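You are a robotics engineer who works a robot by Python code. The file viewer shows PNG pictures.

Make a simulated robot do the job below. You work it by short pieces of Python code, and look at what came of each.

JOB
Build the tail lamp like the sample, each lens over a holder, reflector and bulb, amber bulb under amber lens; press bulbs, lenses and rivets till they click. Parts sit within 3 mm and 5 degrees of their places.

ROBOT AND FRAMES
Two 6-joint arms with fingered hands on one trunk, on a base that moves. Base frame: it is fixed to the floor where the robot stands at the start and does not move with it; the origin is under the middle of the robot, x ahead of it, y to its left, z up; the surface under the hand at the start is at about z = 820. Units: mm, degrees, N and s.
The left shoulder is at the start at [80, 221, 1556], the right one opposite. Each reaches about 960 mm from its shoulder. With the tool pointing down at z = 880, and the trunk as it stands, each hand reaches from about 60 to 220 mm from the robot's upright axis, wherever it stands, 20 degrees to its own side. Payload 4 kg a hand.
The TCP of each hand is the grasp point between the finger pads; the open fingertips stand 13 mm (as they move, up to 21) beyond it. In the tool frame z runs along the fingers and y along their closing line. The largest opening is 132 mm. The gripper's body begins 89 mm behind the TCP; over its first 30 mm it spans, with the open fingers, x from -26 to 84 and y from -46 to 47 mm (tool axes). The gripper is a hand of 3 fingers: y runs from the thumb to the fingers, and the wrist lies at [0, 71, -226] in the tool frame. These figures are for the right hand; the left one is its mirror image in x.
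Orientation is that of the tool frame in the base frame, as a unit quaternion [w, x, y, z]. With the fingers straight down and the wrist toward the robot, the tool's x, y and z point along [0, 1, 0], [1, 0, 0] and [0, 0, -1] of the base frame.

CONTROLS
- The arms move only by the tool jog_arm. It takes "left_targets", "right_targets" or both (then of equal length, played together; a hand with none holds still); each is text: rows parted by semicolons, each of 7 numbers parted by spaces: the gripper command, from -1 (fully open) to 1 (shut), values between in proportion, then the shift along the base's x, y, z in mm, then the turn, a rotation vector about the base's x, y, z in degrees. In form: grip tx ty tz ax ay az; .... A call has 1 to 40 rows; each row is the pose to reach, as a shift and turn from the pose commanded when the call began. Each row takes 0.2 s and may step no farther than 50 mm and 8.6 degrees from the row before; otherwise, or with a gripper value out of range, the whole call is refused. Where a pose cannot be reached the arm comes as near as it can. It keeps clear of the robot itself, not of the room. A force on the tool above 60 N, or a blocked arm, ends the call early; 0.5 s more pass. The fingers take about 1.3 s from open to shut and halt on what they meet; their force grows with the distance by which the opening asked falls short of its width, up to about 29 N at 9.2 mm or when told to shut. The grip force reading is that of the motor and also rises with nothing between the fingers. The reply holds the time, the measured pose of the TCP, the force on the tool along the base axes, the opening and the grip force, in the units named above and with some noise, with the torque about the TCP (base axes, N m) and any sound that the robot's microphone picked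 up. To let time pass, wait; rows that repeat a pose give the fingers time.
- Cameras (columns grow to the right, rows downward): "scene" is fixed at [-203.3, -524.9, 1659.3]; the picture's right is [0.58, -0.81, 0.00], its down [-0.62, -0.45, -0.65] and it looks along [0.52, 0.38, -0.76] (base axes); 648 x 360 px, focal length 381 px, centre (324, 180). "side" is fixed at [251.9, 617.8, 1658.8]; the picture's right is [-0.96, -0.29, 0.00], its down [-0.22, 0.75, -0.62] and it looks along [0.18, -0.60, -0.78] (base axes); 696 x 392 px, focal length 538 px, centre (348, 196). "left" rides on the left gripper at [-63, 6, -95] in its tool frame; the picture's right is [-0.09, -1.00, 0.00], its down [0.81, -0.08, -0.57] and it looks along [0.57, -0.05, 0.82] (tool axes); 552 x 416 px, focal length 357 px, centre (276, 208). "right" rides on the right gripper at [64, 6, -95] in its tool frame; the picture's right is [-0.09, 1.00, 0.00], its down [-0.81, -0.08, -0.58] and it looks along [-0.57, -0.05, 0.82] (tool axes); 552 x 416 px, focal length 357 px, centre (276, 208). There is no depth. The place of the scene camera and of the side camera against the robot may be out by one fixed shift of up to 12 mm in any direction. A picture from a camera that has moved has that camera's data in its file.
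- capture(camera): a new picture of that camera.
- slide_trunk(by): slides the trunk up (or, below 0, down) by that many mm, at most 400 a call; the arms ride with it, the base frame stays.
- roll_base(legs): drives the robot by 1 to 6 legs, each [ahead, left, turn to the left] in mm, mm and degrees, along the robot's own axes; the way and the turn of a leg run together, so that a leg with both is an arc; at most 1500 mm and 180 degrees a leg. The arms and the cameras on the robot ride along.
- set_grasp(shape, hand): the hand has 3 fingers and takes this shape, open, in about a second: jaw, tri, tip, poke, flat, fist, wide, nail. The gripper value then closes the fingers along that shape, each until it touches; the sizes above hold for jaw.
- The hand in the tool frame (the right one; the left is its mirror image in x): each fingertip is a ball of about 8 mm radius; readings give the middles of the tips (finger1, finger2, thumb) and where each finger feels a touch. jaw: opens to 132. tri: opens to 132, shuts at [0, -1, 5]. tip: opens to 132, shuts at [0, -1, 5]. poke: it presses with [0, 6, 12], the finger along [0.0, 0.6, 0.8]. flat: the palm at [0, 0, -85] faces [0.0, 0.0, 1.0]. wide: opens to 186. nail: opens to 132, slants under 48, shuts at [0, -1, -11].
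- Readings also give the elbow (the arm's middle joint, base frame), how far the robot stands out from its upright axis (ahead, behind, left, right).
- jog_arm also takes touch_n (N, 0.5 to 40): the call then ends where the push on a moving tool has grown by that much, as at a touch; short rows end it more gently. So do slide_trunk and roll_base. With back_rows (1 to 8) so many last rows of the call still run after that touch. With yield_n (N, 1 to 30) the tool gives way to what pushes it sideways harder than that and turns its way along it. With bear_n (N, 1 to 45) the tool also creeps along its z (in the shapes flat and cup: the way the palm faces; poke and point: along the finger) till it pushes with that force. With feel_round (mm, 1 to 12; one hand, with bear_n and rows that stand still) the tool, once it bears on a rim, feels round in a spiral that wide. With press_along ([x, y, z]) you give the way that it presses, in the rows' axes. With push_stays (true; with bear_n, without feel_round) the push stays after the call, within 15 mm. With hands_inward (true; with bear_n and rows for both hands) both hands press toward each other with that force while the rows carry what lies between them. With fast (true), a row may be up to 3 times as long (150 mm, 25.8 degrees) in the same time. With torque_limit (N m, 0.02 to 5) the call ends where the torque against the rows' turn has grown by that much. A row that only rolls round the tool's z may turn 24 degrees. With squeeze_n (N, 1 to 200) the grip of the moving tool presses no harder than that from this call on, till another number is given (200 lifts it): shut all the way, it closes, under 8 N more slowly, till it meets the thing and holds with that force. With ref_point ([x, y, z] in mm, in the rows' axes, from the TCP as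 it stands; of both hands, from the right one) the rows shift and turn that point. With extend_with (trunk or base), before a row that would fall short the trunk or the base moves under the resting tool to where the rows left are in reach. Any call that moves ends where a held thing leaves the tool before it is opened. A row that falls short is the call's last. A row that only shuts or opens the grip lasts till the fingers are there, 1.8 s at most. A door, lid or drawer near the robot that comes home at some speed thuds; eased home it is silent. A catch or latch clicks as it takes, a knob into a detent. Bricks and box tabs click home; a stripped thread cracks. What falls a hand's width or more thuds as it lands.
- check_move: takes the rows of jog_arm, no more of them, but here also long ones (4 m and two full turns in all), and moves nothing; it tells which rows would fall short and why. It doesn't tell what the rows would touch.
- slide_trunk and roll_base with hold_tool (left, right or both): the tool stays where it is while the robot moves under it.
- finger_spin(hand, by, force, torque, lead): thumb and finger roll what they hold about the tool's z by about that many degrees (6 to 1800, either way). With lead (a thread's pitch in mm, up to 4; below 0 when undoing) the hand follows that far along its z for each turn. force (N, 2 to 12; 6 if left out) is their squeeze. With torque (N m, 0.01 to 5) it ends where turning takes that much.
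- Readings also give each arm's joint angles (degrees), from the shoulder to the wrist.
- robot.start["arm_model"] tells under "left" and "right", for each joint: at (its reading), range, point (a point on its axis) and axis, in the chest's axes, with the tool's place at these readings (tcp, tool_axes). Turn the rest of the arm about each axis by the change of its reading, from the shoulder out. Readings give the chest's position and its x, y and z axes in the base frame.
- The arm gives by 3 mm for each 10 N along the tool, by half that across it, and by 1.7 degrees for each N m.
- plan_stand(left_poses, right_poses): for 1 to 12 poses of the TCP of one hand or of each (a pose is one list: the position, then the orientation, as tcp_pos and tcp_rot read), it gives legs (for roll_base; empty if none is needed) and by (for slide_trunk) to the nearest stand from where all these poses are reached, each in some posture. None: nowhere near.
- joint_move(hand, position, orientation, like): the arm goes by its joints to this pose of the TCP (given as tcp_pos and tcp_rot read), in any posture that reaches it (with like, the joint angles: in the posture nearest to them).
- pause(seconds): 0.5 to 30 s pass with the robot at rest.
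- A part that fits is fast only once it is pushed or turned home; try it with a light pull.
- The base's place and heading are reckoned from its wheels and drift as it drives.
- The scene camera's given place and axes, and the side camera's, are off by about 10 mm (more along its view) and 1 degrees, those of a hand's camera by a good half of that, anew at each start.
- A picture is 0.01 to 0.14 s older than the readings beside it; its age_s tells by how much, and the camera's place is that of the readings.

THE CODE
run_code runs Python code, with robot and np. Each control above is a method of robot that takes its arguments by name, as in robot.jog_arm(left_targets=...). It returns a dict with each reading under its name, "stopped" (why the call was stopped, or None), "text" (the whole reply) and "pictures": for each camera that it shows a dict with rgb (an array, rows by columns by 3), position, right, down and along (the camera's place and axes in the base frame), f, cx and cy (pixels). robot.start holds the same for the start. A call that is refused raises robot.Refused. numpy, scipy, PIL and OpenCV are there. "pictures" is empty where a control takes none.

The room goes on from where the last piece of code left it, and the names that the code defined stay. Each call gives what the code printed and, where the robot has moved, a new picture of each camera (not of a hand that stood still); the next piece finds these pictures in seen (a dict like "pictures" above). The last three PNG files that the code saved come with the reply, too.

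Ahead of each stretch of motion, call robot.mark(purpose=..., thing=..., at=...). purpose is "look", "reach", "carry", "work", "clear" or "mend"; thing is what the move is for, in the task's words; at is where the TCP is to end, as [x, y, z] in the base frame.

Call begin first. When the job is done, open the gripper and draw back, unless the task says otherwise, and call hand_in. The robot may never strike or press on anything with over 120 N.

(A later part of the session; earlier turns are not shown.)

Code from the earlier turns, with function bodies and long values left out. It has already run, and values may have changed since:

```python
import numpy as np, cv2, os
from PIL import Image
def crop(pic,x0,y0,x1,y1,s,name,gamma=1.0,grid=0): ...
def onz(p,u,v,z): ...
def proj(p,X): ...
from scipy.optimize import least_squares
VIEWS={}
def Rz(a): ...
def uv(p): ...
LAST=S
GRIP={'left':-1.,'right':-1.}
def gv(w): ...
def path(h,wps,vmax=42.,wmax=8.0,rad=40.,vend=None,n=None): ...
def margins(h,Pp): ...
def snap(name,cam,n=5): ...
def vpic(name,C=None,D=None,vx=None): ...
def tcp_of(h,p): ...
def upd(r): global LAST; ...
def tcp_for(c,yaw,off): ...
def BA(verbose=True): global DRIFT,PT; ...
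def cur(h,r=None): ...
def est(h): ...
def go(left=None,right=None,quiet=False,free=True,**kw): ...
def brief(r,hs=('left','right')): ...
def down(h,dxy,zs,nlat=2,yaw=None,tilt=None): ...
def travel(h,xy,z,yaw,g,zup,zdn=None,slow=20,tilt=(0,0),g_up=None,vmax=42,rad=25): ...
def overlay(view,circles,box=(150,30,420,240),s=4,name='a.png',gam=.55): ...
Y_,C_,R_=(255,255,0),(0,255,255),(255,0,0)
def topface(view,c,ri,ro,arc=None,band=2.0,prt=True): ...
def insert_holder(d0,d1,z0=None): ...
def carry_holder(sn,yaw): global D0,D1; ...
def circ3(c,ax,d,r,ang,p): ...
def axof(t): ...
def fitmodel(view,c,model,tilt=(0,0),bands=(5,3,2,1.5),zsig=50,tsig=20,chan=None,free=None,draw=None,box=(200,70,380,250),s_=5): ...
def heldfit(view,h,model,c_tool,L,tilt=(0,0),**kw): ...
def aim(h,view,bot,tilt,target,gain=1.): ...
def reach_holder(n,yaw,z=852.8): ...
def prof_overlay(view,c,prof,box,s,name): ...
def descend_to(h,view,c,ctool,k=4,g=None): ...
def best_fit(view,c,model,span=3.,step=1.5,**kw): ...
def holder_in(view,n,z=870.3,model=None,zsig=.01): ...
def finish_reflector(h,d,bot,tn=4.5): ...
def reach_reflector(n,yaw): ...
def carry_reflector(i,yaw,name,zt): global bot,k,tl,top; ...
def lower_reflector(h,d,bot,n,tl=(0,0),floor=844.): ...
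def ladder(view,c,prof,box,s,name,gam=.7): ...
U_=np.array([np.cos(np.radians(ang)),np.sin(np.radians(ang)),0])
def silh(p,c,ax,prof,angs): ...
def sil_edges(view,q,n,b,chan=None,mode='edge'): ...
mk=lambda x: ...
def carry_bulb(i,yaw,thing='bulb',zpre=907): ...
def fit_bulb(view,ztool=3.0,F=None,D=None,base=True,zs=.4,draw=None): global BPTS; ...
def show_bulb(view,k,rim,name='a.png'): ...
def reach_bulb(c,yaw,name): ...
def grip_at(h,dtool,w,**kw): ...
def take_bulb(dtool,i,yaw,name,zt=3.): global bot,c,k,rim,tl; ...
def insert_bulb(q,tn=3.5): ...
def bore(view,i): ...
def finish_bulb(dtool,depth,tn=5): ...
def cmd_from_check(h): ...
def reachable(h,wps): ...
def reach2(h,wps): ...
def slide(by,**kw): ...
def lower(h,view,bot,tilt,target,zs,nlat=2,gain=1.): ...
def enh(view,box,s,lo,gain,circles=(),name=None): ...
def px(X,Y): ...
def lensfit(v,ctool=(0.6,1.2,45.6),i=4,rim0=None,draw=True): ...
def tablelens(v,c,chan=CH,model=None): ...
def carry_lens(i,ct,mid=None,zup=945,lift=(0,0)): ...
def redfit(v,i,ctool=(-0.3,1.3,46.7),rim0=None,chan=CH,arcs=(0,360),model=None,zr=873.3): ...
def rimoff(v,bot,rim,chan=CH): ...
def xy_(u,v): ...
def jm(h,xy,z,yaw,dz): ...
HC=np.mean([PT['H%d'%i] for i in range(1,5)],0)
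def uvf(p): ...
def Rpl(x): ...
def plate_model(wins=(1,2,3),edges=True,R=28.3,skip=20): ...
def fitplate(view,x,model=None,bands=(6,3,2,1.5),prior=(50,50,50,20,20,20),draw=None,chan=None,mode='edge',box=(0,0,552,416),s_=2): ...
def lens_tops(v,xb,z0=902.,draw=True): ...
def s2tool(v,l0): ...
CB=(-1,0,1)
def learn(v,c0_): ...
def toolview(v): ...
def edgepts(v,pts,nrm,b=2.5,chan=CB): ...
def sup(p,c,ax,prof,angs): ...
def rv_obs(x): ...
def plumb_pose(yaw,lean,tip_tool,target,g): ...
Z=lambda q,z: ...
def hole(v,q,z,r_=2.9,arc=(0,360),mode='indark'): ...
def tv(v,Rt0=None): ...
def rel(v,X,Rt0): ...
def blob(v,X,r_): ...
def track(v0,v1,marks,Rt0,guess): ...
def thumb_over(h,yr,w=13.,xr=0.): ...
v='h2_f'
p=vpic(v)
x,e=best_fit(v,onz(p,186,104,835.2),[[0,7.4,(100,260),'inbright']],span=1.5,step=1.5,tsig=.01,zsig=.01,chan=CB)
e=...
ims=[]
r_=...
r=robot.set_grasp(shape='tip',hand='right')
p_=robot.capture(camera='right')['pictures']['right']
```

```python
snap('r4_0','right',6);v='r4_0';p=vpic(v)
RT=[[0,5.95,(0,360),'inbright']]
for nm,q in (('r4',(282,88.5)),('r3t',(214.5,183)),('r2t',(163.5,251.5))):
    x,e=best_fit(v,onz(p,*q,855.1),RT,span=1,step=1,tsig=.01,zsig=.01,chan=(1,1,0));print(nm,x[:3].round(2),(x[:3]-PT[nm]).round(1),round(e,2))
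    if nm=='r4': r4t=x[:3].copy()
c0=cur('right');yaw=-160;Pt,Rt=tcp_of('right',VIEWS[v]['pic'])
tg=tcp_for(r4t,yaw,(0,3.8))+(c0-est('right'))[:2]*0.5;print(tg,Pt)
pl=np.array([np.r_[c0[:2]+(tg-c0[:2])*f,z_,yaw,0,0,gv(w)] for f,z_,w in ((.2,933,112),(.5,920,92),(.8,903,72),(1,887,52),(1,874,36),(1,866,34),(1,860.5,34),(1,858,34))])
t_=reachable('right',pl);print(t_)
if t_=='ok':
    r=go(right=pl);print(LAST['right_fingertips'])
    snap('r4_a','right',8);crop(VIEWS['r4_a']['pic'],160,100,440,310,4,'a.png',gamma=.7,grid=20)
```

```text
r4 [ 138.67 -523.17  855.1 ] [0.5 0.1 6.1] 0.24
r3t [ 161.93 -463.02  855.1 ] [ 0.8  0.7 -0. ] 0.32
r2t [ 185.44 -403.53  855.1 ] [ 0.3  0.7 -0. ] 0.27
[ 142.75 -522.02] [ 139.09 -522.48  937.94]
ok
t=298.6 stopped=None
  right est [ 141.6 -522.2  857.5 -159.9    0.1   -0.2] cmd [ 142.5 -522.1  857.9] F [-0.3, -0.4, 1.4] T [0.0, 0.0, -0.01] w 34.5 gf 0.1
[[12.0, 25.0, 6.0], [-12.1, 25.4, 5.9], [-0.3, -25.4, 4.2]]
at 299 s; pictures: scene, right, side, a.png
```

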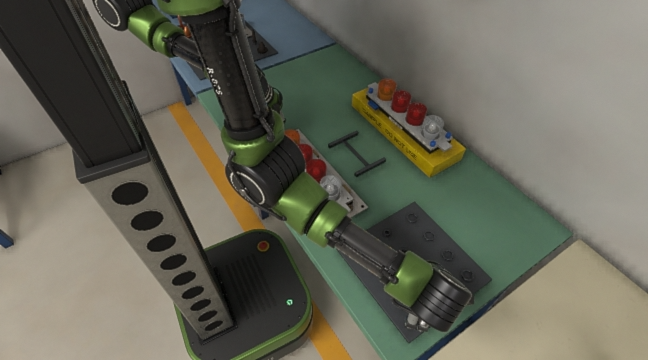

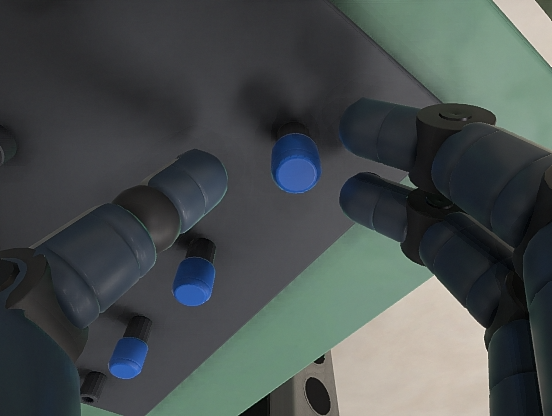

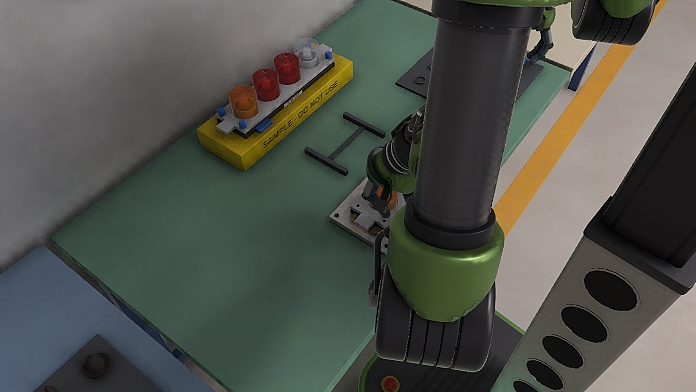

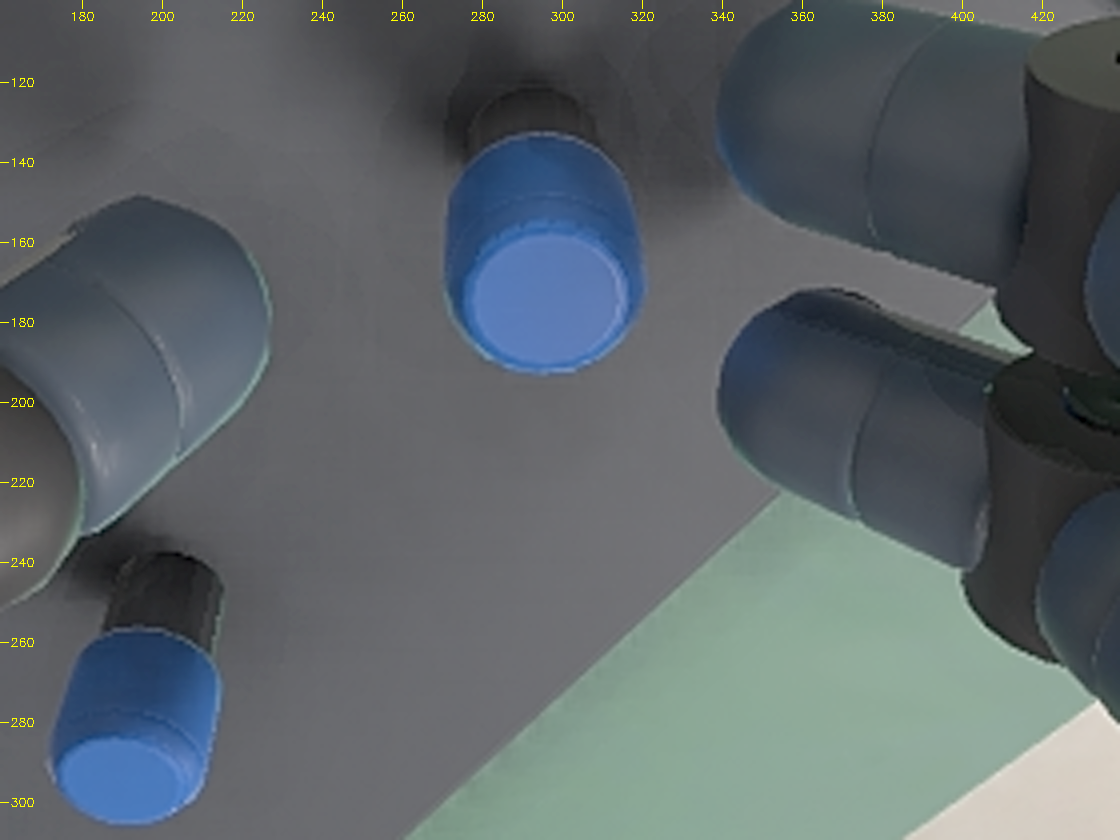

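```python
def rivet_top(v,guess,draw=True,z=None):
    h=VIEWS[v]['cam'];Pt,Rt=tcp_of(h,VIEWS[v]['pic'])
    M=[[0,5.9,(0,360),'inbright']]
    x,e=best_fit(v,guess,M,span=2,step=1,tsig=.01,zsig=.01,chan=(1,1,0))
    M2=[[13.3,7.45,(-70,70),'inbright'],[3,7.4,(80,115),'inbright'],[3,7.4,(-115,-80),'inbright'],[.8,6.6,(140,220),'inbright']]
    y,e2=fitmodel(v,x[:3],M2,bands=(3,2,1.5),tsig=.01,zsig=.01,chan=(-.5,-.2,1))
    if draw:
        q=proj(vpic(v),x[:3]).astype(int);enh(v,(q[0]-45,q[1]-60,q[0]+45,q[1]+30),10,0,1.6,[(x[:3],5.9,R_),(y[:3]-[0,0,13.3],7.45,Y_),(y[:3]-[0,0,3],7.4,C_)],name='a.png')
    ct=Rt.T@((x[:3]+y[:3])/2-Pt);print(v,'flat',(Rt.T@(x[:3]-Pt)).round(2),round(e,2),'outline',(Rt.T@(y[:3]-Pt)).round(2),round(e2,2),'TCP',Pt.round(1));return ct
ct=rivet_top('r4_a',r4t)
# where the right camera sees its own fingertips, to find the grasp centre in its picture
def tipfit(v,X,angs,r_=8.):
    p,Pt,Rt=toolview(v);X=np.array(X,float);A=np.radians(angs);N=np.stack([np.cos(A),np.sin(A)],1);d=np.zeros(2)
    for b in (6,3,2):
        def sil(d):
            c=X+[d[0],d[1],0];w=c-p['position'];w/=np.linalg.norm(w);e1=np.cross(w,[0,1,0]);e1/=np.linalg.norm(e1);e2=np.cross(w,e1);t=np.radians(np.arange(0,360,2))[:,None]
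            Q=proj(p,c+r_*(np.cos(t)*e1+np.sin(t)*e2)-w*r_*r_/np.linalg.norm(c-p['position']));return Q[(Q@N.T).argmax(0)]
        E,ok=sil_edges(v,sil(d),N,b);d=least_squares(lambda d:((sil(d)-E)*N).sum(1)[ok],d,loss='cauchy',f_scale=.5).x
    return d.round(2)
T=np.array([[12,25.2,5.2],[-12,25.2,5.2],[0,-25.6,4.2]])
print('right',tipfit('r4_a',T[0],np.arange(125,215,6)),tipfit('r4_a',T[1],np.arange(125,215,6)),tipfit('r4_a',T[2],np.arange(-35,45,6)))
T=np.array([[-12,24.2,5.2],[12,24.2,5.2],[0,-24.8,4.2]])
print('left',tipfit('r1_a',T[0],np.arange(-35,55,6)),tipfit('r1_a',T[1],np.arange(-35,55,6)),tipfit('r1_a',T[2],np.arange(135,215,6)),VIEWS['r1_a']['st']['left_fingertips'])
```

```text
r4_a flat [-1.17  4.19  3.12] 0.35 outline [-0.66  4.25  3.12] 0.46 TCP [ 141.6 -521.7  858.2]
right [-0.74 -0.23] [0.11 0.02] [-0.92  1.1 ]
left [0.04 1.02] [-0.83  0.93] [-0.1   0.99] [[-10.9, 23.4, 4.3], [12.5, 24.0, 5.6], [0.3, -24.9, 3.7]]
at 299 s; pictures: a.png
```

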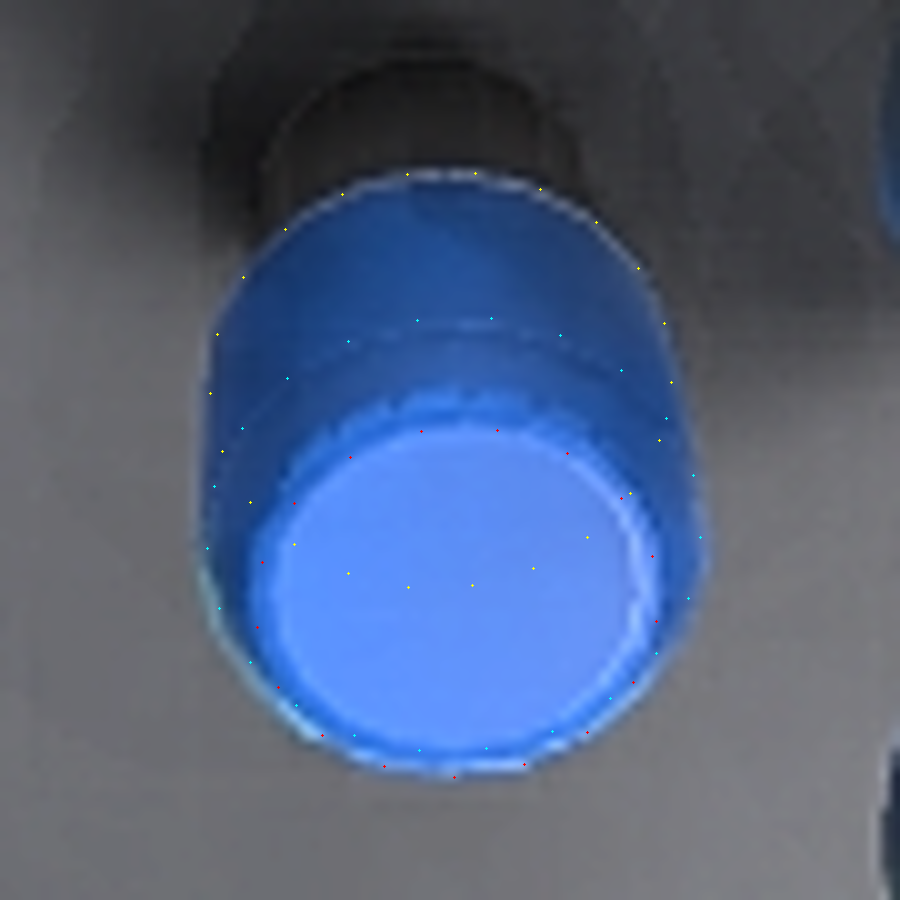

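```python
r=grip_at('right',[0.1,0.4,1.3],3.0,squeeze_n=7);print(LAST['right_fingertips'])
snap('r4_b','right',6)
if len(LAST.get('right_touch',[]))>=3:
    c0=cur('right');robot.mark(purpose='carry',thing='rivet',at=[310,-243,871])
    r=go(right=down('right',(0,0),c0[2]+np.array([1.5,5,10,16,24])),free=False)
    snap('r4_c','right',8)
    Image.fromarray(np.hstack([enh('r4_b',(250,100,340,210),8,0,1.7),enh('r4_c',(250,100,340,210),8,0,1.7)])).save('a.png')
```

```text
t=301.2 stopped=None
  right est [ 141.8 -521.3  856.  -159.9   -0.    -0.2] cmd [ 142.1 -522.3  856.6] F [-0.8, -0.1, 0.2] T [-0.02, 0.02, 0.01] w 9.4 gf 7.7
   > right_touch: [[5.9, 8.7, 4.7], [-6.0, 7.4, 4.6], [0.2, -4.2, 2.6]]
[[12.3, 12.4, 4.7], [-12.1, 10.8, 5.2], [-0.5, -10.7, 3.4]]
t=302.6 stopped=None
  right est [ 142.5 -521.7  879.4 -159.9    0.1   -0.2] cmd [ 142.1 -522.3  880.6] F [0.0, -0.2, -0.2] T [-0.01, 0.01, 0.01] w 9.4 gf 6.9
   > right_touch: [[6.3, 8.3, 4.6], [-5.8, 6.7, 5.8], [0.4, -4.8, 3.0]]
at 303 s; pictures: scene, right, side, a.png
```

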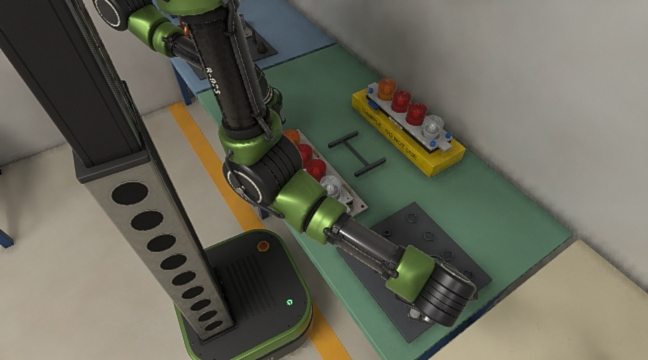

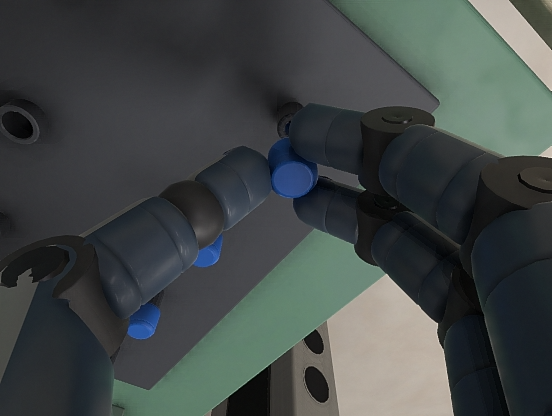

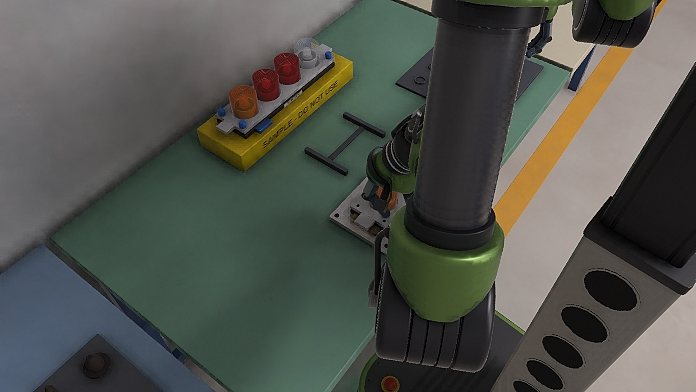

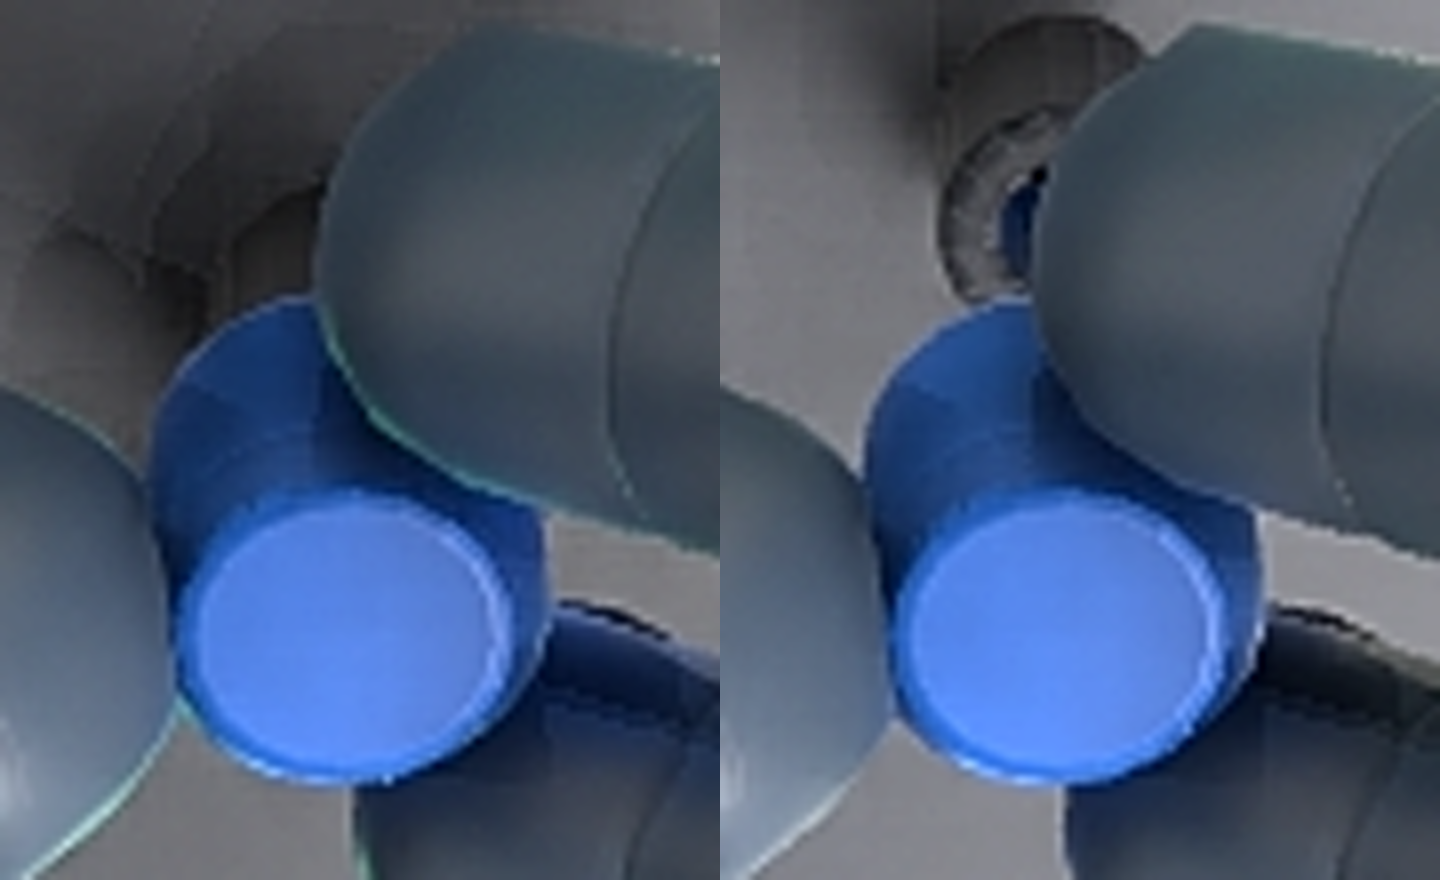

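```python
def rv_edges(v,top,ax,prof,feats,b):
    p=vpic(v);out=[]
    for nm,angs,mode in feats:
        q,n=silh(p,top,ax,prof[nm],np.array(angs,float))
        if mode=='flat': E,ok=edgepts(v,q,n,b,chan=(1,1,0))
        else: E,ok=sil_edges(v,q,n,b)
        out.append((q,n,E,ok))
    return out
PROF=dict(flat=[(0,5.6)],cap=[(0,5.95),(-.8,6.75),(-2,7.25),(-3.5,7.45)],bot=[(-13.2,7.45)])
FR=[('flat',np.arange(-200,-20,10),'flat'),('cap',np.arange(70,135,8),'e'),('cap',np.arange(-12,10,6),'e'),('bot',np.arange(-175,-92,6),'e')]
def rv_fit(v,x0,feats,bias=None,fixlean=False,zsig=.3,draw=None):
    h=VIEWS[v]['cam'];Pt,Rt=tcp_of(h,VIEWS[v]['pic']);x=np.array(x0,float);x0=x.copy();p=vpic(v)
    def pose(x):
        ax=Rt@np.array([np.radians(x[3]),np.radians(x[4]),-1]);return Pt+Rt@x[:3],ax/np.linalg.norm(ax)
    for b in (3,2,1.5,1.5):
        O=rv_edges(v,*pose(x),PROF,feats,b)
        def f(x):
            top,ax=pose(x);r_=[]
            for i,((nm,angs,mode),(q,n,E,ok)) in enumerate(zip(feats,O)):
                r_.append((((silh(p,top,ax,PROF[nm],np.array(angs,float))[0]-E)*n).sum(1)-(0 if bias is None else bias[i]))*ok)
            return r_
        s=least_squares(lambda x:np.concatenate(f(x)+[(x-x0)/([9,9,zsig]+([.01,.01] if fixlean else [30,30]))]),x,loss='cauchy',f_scale=.4);x=s.x
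    a_=np.array([np.radians(x[3]),np.radians(x[4]),-1]);tip=x[:3]-a_/np.linalg.norm(a_)*25.3
    print(v,'top',x[:3].round(2),'lean',x[3:].round(1),'tip',tip.round(2),'err %.2f'%np.median(np.abs(s.fun[:-5])))
    if draw:
        q=proj(p,pose(x)[0]).astype(int);box=(q[0]-45,q[1]-65,q[0]+45,q[1]+30);I=enh(v,box,9,0,1.6)
        for q,n,E,ok in O:
            for a,e in zip(q,E): cv2.circle(I,(int((a[0]-box[0])*9),int((a[1]-box[1])*9)),2,R_,-1);cv2.circle(I,(int((e[0]-box[0])*9),int((e[1]-box[1])*9)),1,Y_,-1)
        Image.fromarray(I).save(draw)
    return x,tip,f(x)
Pt,Rt=tcp_of('right',VIEWS['r4_a']['pic']);up_=np.degrees(Rt.T@[0,0,1.])[:2]
xa,_,res=rv_fit('r4_a',[-.5,4.2,2.5,*up_],FR,fixlean=True,draw='a.png');BIASR=[np.full(len(r_),np.median(r_)) if i!=3 else np.polyval(np.polyfit(np.arange(len(r_)),r_,1),np.arange(len(r_))) for i,r_ in enumerate(res)];print([np.median(r_).round(2) for r_ in res])
for z_ in (0.6,1.3):
    xc,tipc,_=rv_fit('r4_c',[-.5,3.8,z_,0,3],FR,bias=BIASR,zsig=.05,draw='b.png')
```

```text
r4_a top [-0.44  4.24  2.49] lean [-0.  -0.2] tip [-0.44  4.32 27.79] err 0.38
[np.float64(0.24), np.float64(-0.09), np.float64(0.56), np.float64(-0.61)]
r4_c top [-0.44  3.24  0.6 ] lean [3.2 1.8] tip [-1.84  2.43 25.85] err 0.26
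r4_c top [-0.8   3.26  1.3 ] lean [3.  2.1] tip [-2.12  2.34 26.55] err 0.32
at 303 s; pictures: a.png, b.png
```

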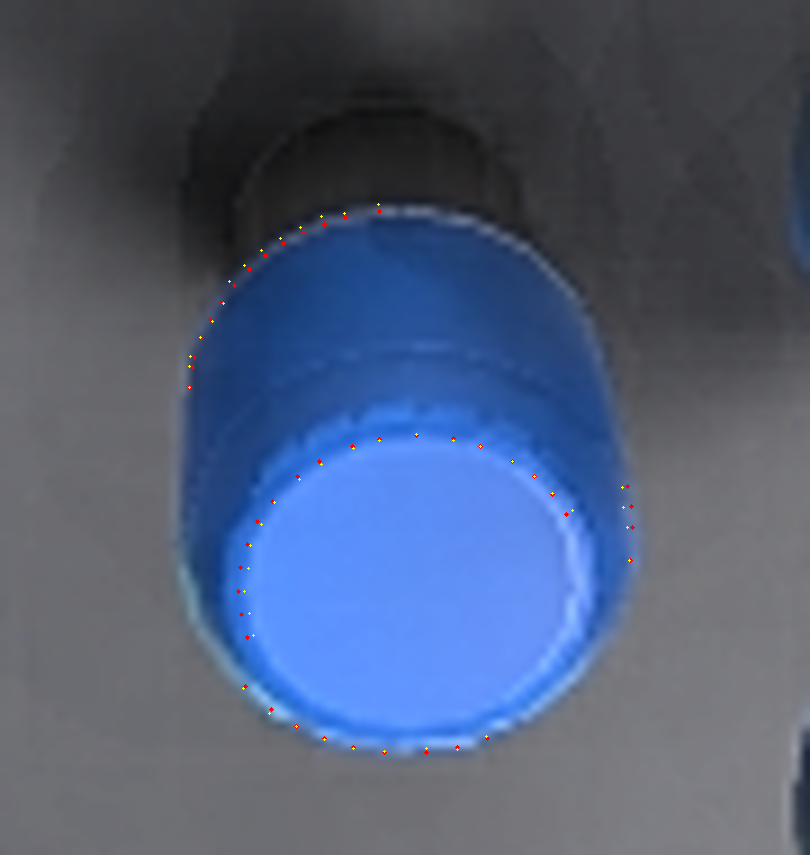

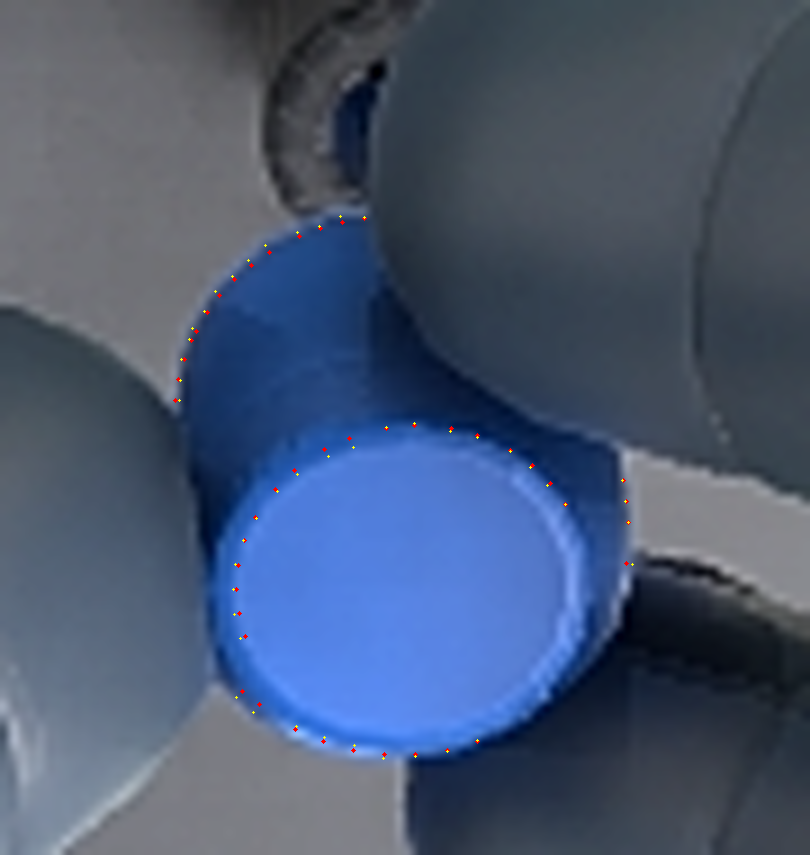

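```python
lean=(2.8,2.0);tipT=np.array([-1.85,2.4,26.2]);g_=GRIP['right'];c0=cur('right')
q=plumb_pose(-142,lean,tipT,np.r_[PT['H3'][:2]+[0.4,0.5],866.],g_);print(q.round(2))
pl=path('right',[[*c0[:2],912,c0[3],0,0,g_],Z(q,922),Z(q,q[2]+10)],rad=[22,16])
pl=np.vstack([pl]+[[Z(q,q[2]+d_)] for d_ in (3,0)])
print([uv(p_[:3]).tolist() for p_ in pl]);print(margins('right',pl));t_=reachable('right',pl);print(t_)
if t_=='ok':
    r=go(right=pl)
    snap('h3_a','right',10)
    enh('h3_a',(235,95,345,210),8,0,1.7,name='a.png')
    xc,tipc,_=rv_fit('h3_a',[-.6,3.3,.9,3,2],FR,bias=BIASR,zsig=.05,draw='b.png')
```

```text
[ 310.43 -243.78  892.16 -142.     -3.43   -0.15    0.95]
[[324.0, -433.0, 894.0], [328.0, -413.0, 913.0], [335.0, -372.0, 914.0], [341.0, -332.0, 915.0], [348.0, -291.0, 916.0], [355.0, -250.0, 918.0], [362.0, -209.0, 919.0], [369.0, -168.0, 920.0], [376.0, -129.0, 921.0], [378.0, -112.0, 910.0], [378.0, -112.0, 902.0], [378.0, -112.0, 895.0], [378.0, -112.0, 892.0]]
18/5 15/5 17/5 19/5 22/5 26/5 30/5 35/5 36/3 38/3 39/3 41/3 41/3
ok
t=305.6 stopped=None
  right est [ 309.9 -241.8  892.2 -142.    -3.3   -0.2] cmd [ 310.3 -243.3  892.2] F [0.6, 0.3, 0.4] T [0.0, 0.0, 0.01] w 9.3 gf 7.3
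   > right_touch: [[6.9, 7.9, 4.2], [-6.4, 6.7, 4.2], [-0.1, -4.3, 2.9]]
h3_a top [-0.39  3.2   0.9 ] lean [2.9 1.6] tip [-1.68  2.49 26.16] err 0.25
at 306 s; pictures: scene, right, side, a.png, b.png
```

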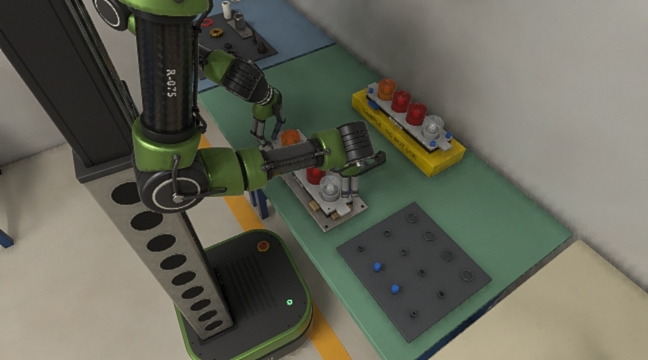

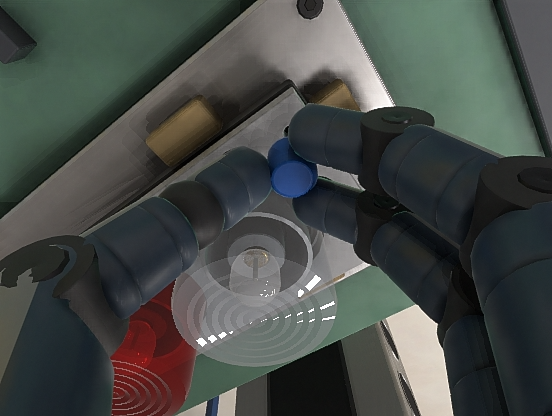

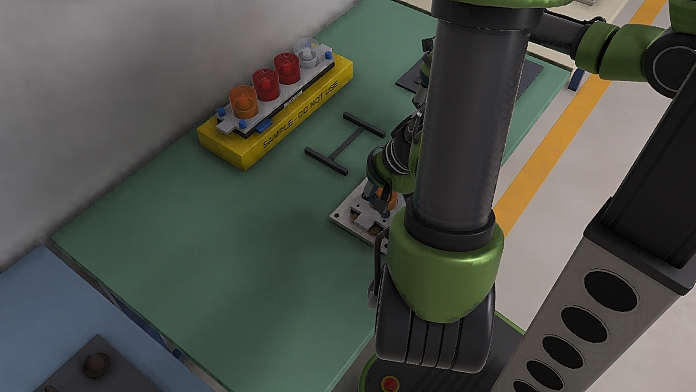

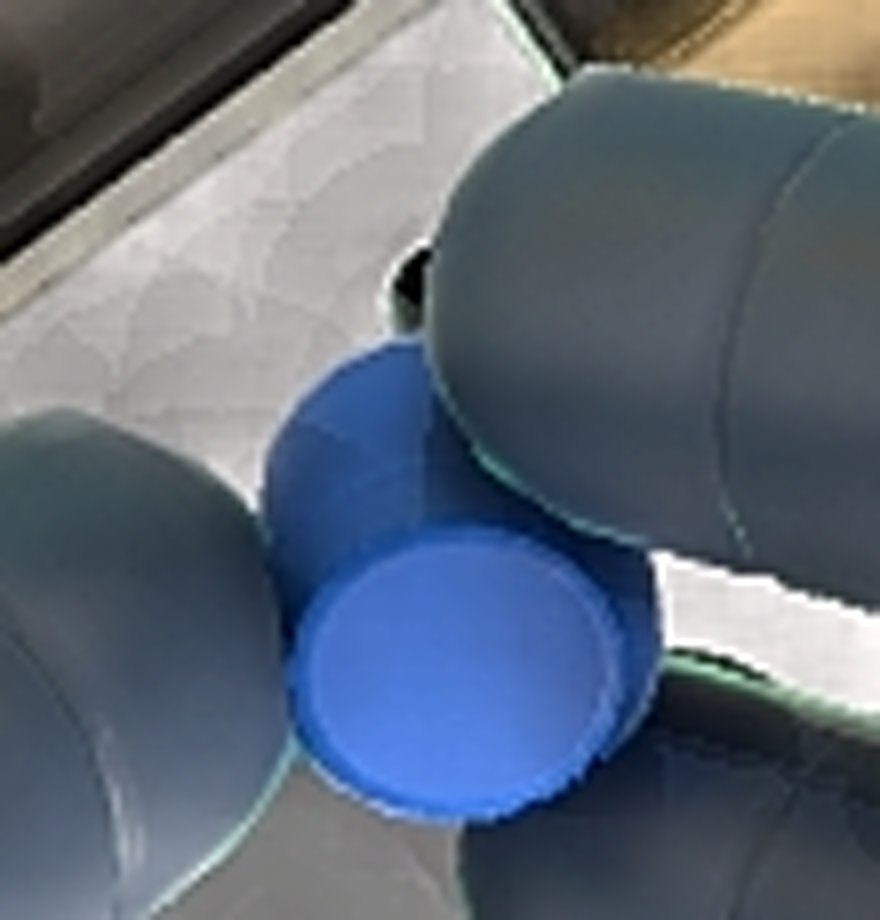

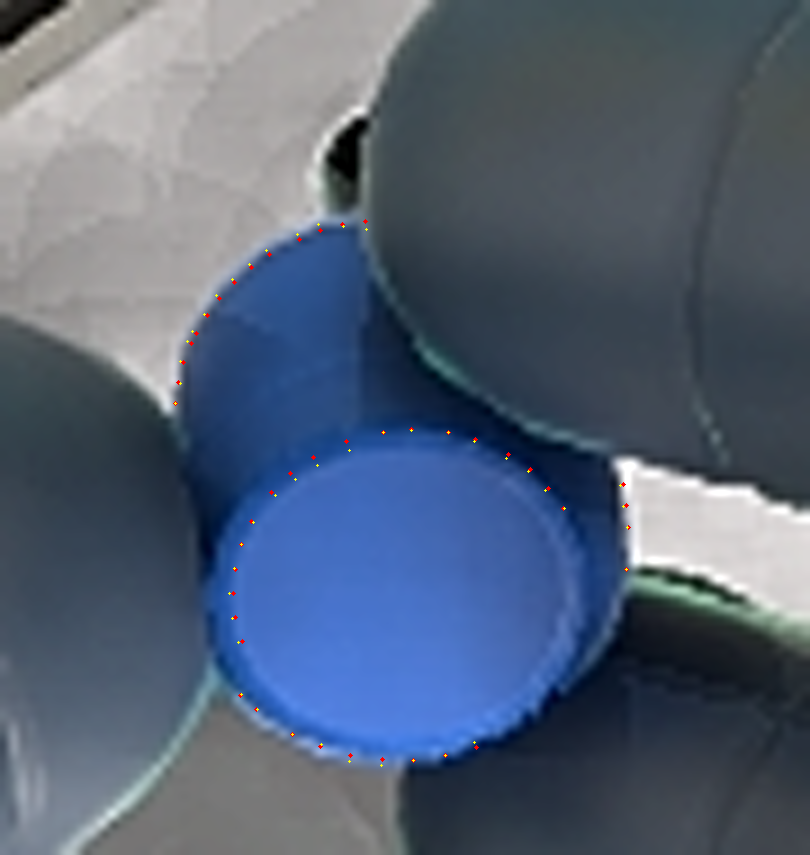

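```python
v='h3_a';p=vpic(v);Pt,Rt=tcp_of('right',VIEWS[v]['pic']);Rt0=Rt.copy()
l,e=best_fit(v,np.r_[PT['S4'][:2]+[0.3,.8],901.],[[0,27,(95,265),'edge']],span=1.5,step=1.5,tsig=.01,zsig=3);print('lens top',l[:3].round(2),round(e,2))
rr,e=best_fit(v,np.r_[l[:2],l[2]-28.4],[[0,20.55,(0,360),'indark'],[0,22.45,(60,300),'inbright']],span=1.5,step=1.5,tsig=.01,zsig=3);print('rim',rr[:3].round(2),round(e,2))
zb=(l[2]-44.7+rr[2]-16.3)/2;print('bezel top',zb)
def line_pts(a,b,n,nrm): return np.linspace(a,b,n),np.tile(nrm,(n,1)).astype(float)
def circ_pts(c,r_,a0,a1,n,sg=-1):
    t=np.radians(np.linspace(a0,a1,n));d=np.stack([np.cos(t),np.sin(t),0*t],1);return np.array(c)+r_*d,sg*d
def join(*L): return np.vstack([a for a,b in L]),np.vstack([b for a,b in L])
def fitplate2(view,x,model,**kw):
    global tcp_of
    f0=tcp_of;h=VIEWS[view]['cam'];tcp_of=lambda _h,p_:f0(h,p_)
    try: return fitplate(view,x,model,**kw)
    finally: tcp_of=f0
M3=join(line_pts([42,-147,0],[42,-108,0],20,[1,0,0]),line_pts([40,-150.05,0],[35,-150.05,0],8,[0,-1,0]),circ_pts([30,-140.8,0],3.05,15,110,14))
xp=fitplate2(v,np.r_[HC[:2]+[0.3,0.8],zb,0,0,0],M3,bands=(4,2,1.5,1.5),prior=(9,9,.01,.01,.01,.01),draw='a.png',box=(200,70,330,180),s_=8)
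H=xp[:3]+Rpl(xp)@[30,-140.8,0];tip0=Rt0@np.array([-1.75,2.45,26.2]);a0=rel(v,H,Rt0)
print('hole',H.round(2),'hole - lens',uvf(H-l[:3]),'hole - tip',(a0-tip0).round(2))
f1,e=hole(v,(310.5,6),zb-22.3,r_=4.9,arc=(100,260));print('F1',(f1-PT['F1']).round(2),e,'hole-H3',(H-PT['H3']).round(2))
```

```text
lens top [ 292.25 -197.57  900.45] 0.14
rim [ 292.91 -198.83  872.35] 0.16
bezel top 855.898171885335
h3_a centre [ 331.49 -104.64  855.9 ] uv [346.7  24.7 855.9] yaw,pitch(about u),roll(about v) [-0. -0.  0.] | tool [ -96.74 -102.68   27.95] yaw in tool -49.34 pitch -3.02 roll 1.40 err 0.19
hole [ 307.58 -246.61  855.9 ] hole - lens [ 32.3 -40.  -44.6] hole - tip [ 0.57 -2.73 -9.75]
F1 [-0.73 -0.16 -0.25] 0.1084269618036184 hole-H3 [ 0.51 -0.74  7.47]
at 306 s; pictures: a.png
```

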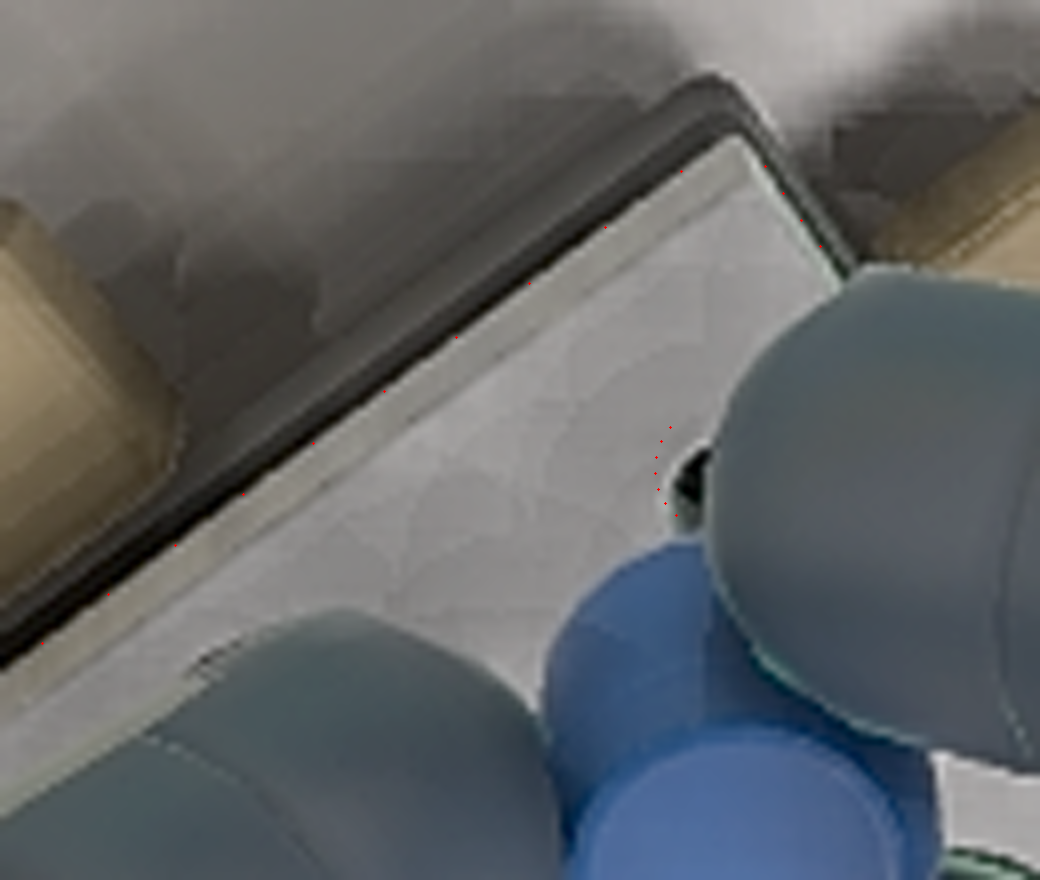

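```python
M3=join(line_pts([42,-147,-7.5],[42,-108,-7.5],20,[1,0,0]),line_pts([41,-150.05,-3],[35,-150.05,-3],8,[0,-1,0]),circ_pts([30,-140.8,0],3.05,0,90,20))
xp=fitplate2(v,np.r_[xp[:3]-1.8*U_,0,0,0],M3,bands=(3,2,1.5,1.5),prior=(9,9,.01,.01,.01,.01),draw='a.png',box=(230,75,320,155),s_=12)
H=xp[:3]+Rpl(xp)@[30,-140.8,0];a0=rel(v,H,Rt0)
print('hole',H.round(2),'hole - lens',uvf(H-l[:3]),'hole - rim',uvf(H-rr[:3]),'hole - tip',(a0-tip0).round(2),'hole-H3',(H-PT['H3']).round(2))
Mh=circ_pts([30,-140.8,0],3.05,0,90,20)
xh=fitplate2(v,xp,Mh,bands=(1.5,1.5),prior=(1,1,.01,.01,.01,.01));print('rim alone',(xh-xp)[:2].round(2))
I=enh(v,(230,75,320,155),12,0,1.5,[(H,3.05,R_),(H-[0,0,7.5],3.05,Y_),(Pt+Rt@[-1.75,2.45,25.2],2.4,C_)])
for a in proj(p,xp[:3]+np.linspace([42,-150,0],[42,-125,0],20)@Rpl(xp).T): cv2.circle(I,(int((a[0]-230)*12),int((a[1]-75)*12)),1,R_,-1)
Image.fromarray(I).save('b.png')
```

```text
h3_a centre [ 329.99 -103.73  855.9 ] uv [345.   25.  855.9] yaw,pitch(about u),roll(about v) [-0. -0. -0.] | tool [ -98.39 -102.05   27.89] yaw in tool -49.34 pitch -3.02 roll 1.40 err 0.10
hole [ 306.07 -245.69  855.9 ] hole - lens [ 30.6 -39.7 -44.6] hole - rim [ 29.5 -38.7 -16.4] hole - tip [-0.94 -1.82 -9.75] hole-H3 [-1.    0.17  7.47]
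h3_a centre [ 329.96 -103.74  855.9 ] uv [345.   24.9 855.9] yaw,pitch(about u),roll(about v) [-0. -0. -0.] | tool [ -98.4  -102.03   27.89] yaw in tool -49.34 pitch -3.02 roll 1.40 err 0.11
rim alone [-0.02 -0.  ]
at 306 s; pictures: a.png, b.png
```

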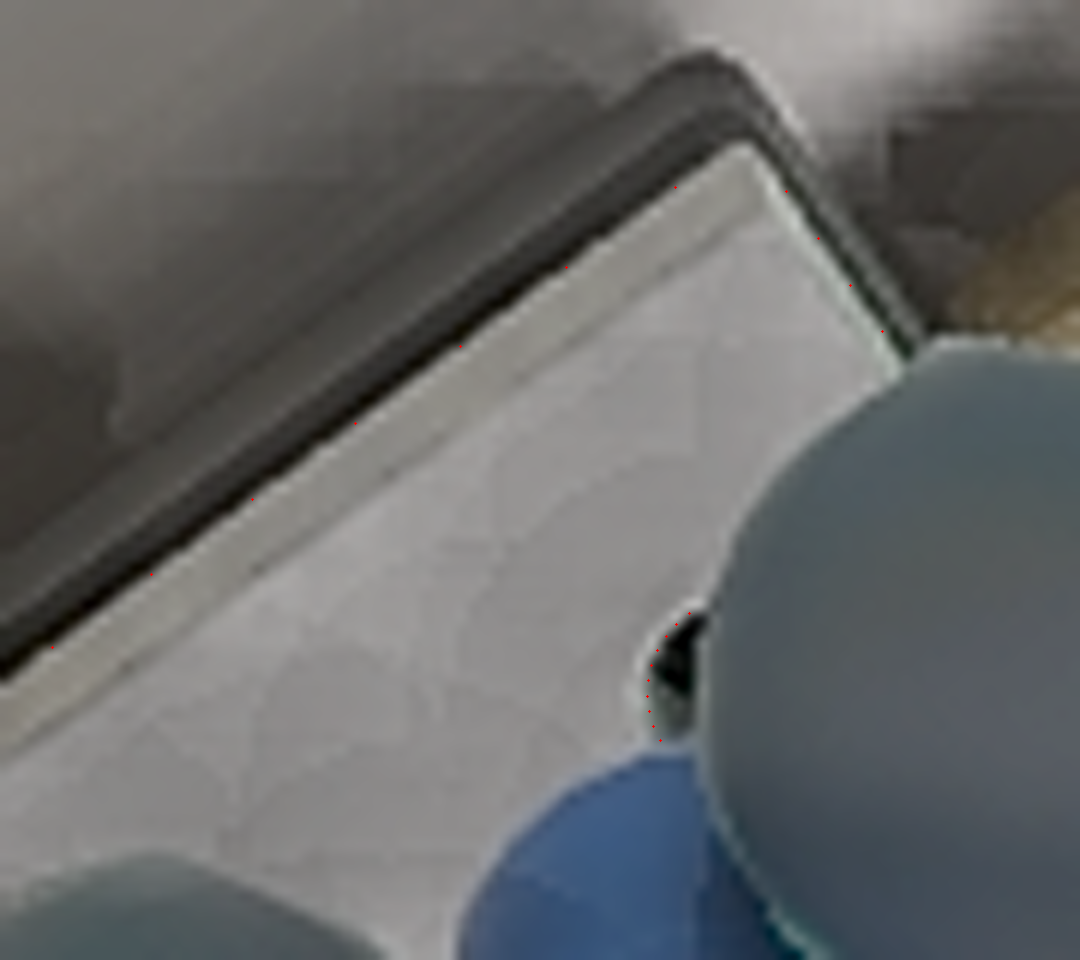

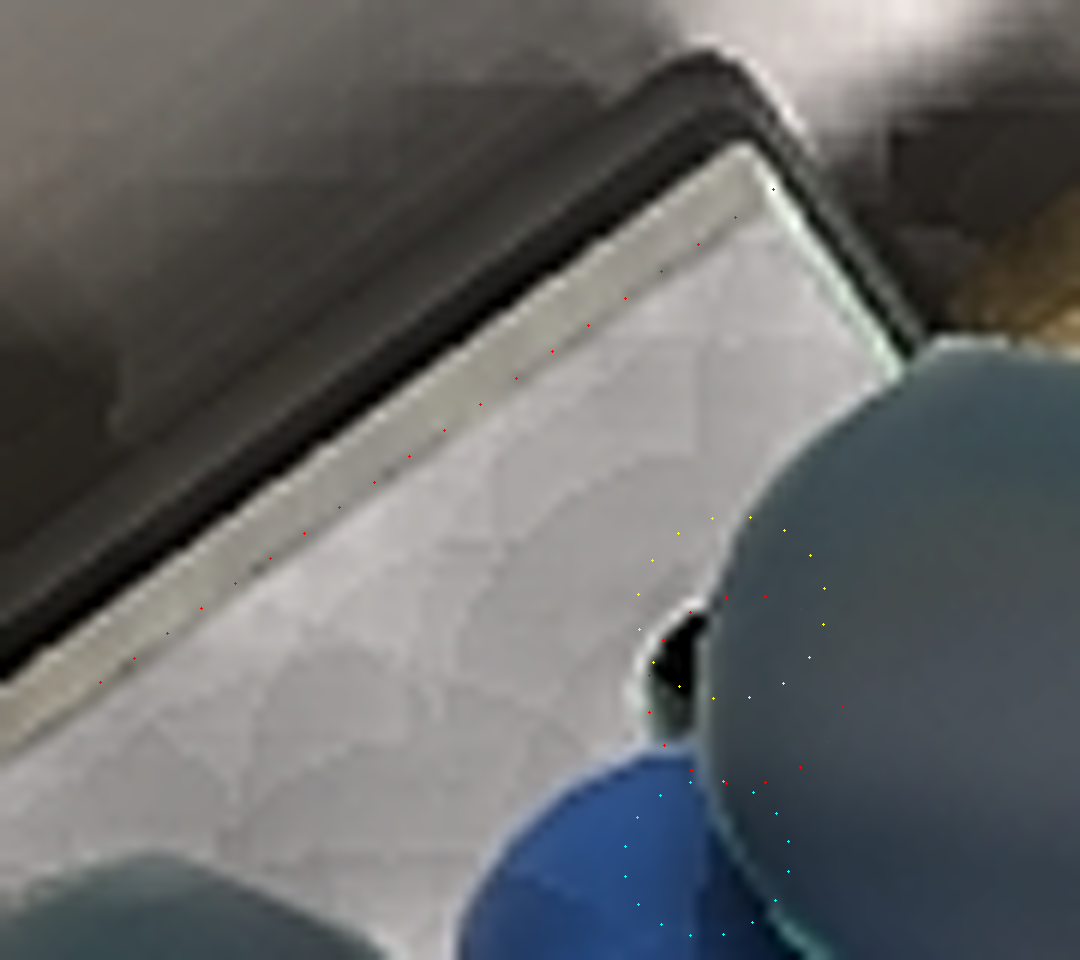

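```python
def track2(v0,v1,feats,Rt0,guess,draw=None):
    """hand's move from v0 to v1 by edges; feats = (points, outward normals) in v0's frame; the misfit seen in v0 is taken off"""
    P,Nn=feats;X=np.array([rel(v0,a,Rt0) for a in P])
    def pts(q_,d):
        Y=(X-d[:3])@Rz(d[3]).T;q=proj(q_,Y);t=proj(q_,Y+.3*np.cross(Nn,[0,0,1.]))-q;n=np.stack([t[:,1],-t[:,0]],1);n/=np.linalg.norm(n,axis=1)[:,None]
        return q,n*np.sign(((proj(q_,Y+.3*Nn)-q)*n).sum(1))[:,None]
    q0=tv(v0,Rt0)[0];q1=tv(v1,Rt0)[0];q,n=pts(q0,np.zeros(4));E,ok0=sil_edges(v0,q,n,2);b0=((E-q)*n).sum(1);ok0&=np.abs(b0)<1.3
    d=np.r_[guess,0.]
    for b in (5,3,2,1.5):
        q,n=pts(q1,d);E,ok=sil_edges(v1,q+n*b0[:,None],n,b);ok&=ok0&(q[:,1]>3)&(q[:,1]<412)&(q[:,0]>3)&(q[:,0]<548)
        s=least_squares(lambda d:np.r_[(((E-pts(q1,d)[0])*n).sum(1)-b0)[ok],d[3]/.3],d,loss='cauchy',f_scale=.4);d=s.x
    if draw:
        I=enh(v1,(0,0,552,416),2,0,1.5)
        for a,k_ in zip(pts(q1,d)[0],ok): cv2.circle(I,(int(a[0]*2),int(a[1]*2)),1,R_ if k_ else C_,-1)
        Image.fromarray(I).save(draw)
    print('move',d.round(2),'err %.2f'%np.median(np.abs(s.fun[:-1])),ok.sum());return d[:3]
def world(xp,M): return xp[:3]+M[0]@Rpl(xp).T,M[1]@Rpl(xp).T
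def camarc(v,c,r_,a0,a1,n):
    X,o_=circ3(np.array(c),np.array([0,0,1.]),0,r_,np.linspace(a0,a1,n),vpic(v));return X,(X-o_)/r_
v='h3_a'
FT3=join(world(xp,join(line_pts([42,-147,-7.5],[42,-112,-7.5],20,[1,0,0]),line_pts([41,-150.05,-3],[37,-150.05,-3],6,[0,-1,0]))),camarc(v,l[:3],27,100,260,40),camarc(v,rr[:3],20.55,-60,60,20),camarc(v,f1,4.9,90,270,16))
c0=cur('right');gap=tip0[2]-a0[2];d=a0-tip0
pl=down('right',d[:2],c0[2]-np.array([2.5,5.5,gap-1.8]),nlat=2)
r=go(right=pl,touch_n=3,free=False)
snap('h3_b','right',10)
mv=track2('h3_a','h3_b',FT3,Rt0,np.r_[d[:2],1.8-gap],draw='a.png');print('hole - tip',(a0-mv-tip0).round(2))
```

```text
t=306.7 stopped=None
  right est [ 310.4 -244.3  883.7 -142.    -3.3   -0.2] cmd [ 309.4 -245.1  884.2] F [-0.7, 0.5, -0.9] T [-0.01, 0.0, 0.01] w 9.3 gf 6.9
   > right_touch: [[5.6, 8.1, 3.7], [-6.1, 7.4, 4.0], [-0.3, -3.9, 3.1]]
move [-1.01 -1.69 -8.17 -0.02] err 0.12 90
hole - tip [ 0.07 -0.13 -1.57]
at 307 s; pictures: scene, right, side, a.png
```

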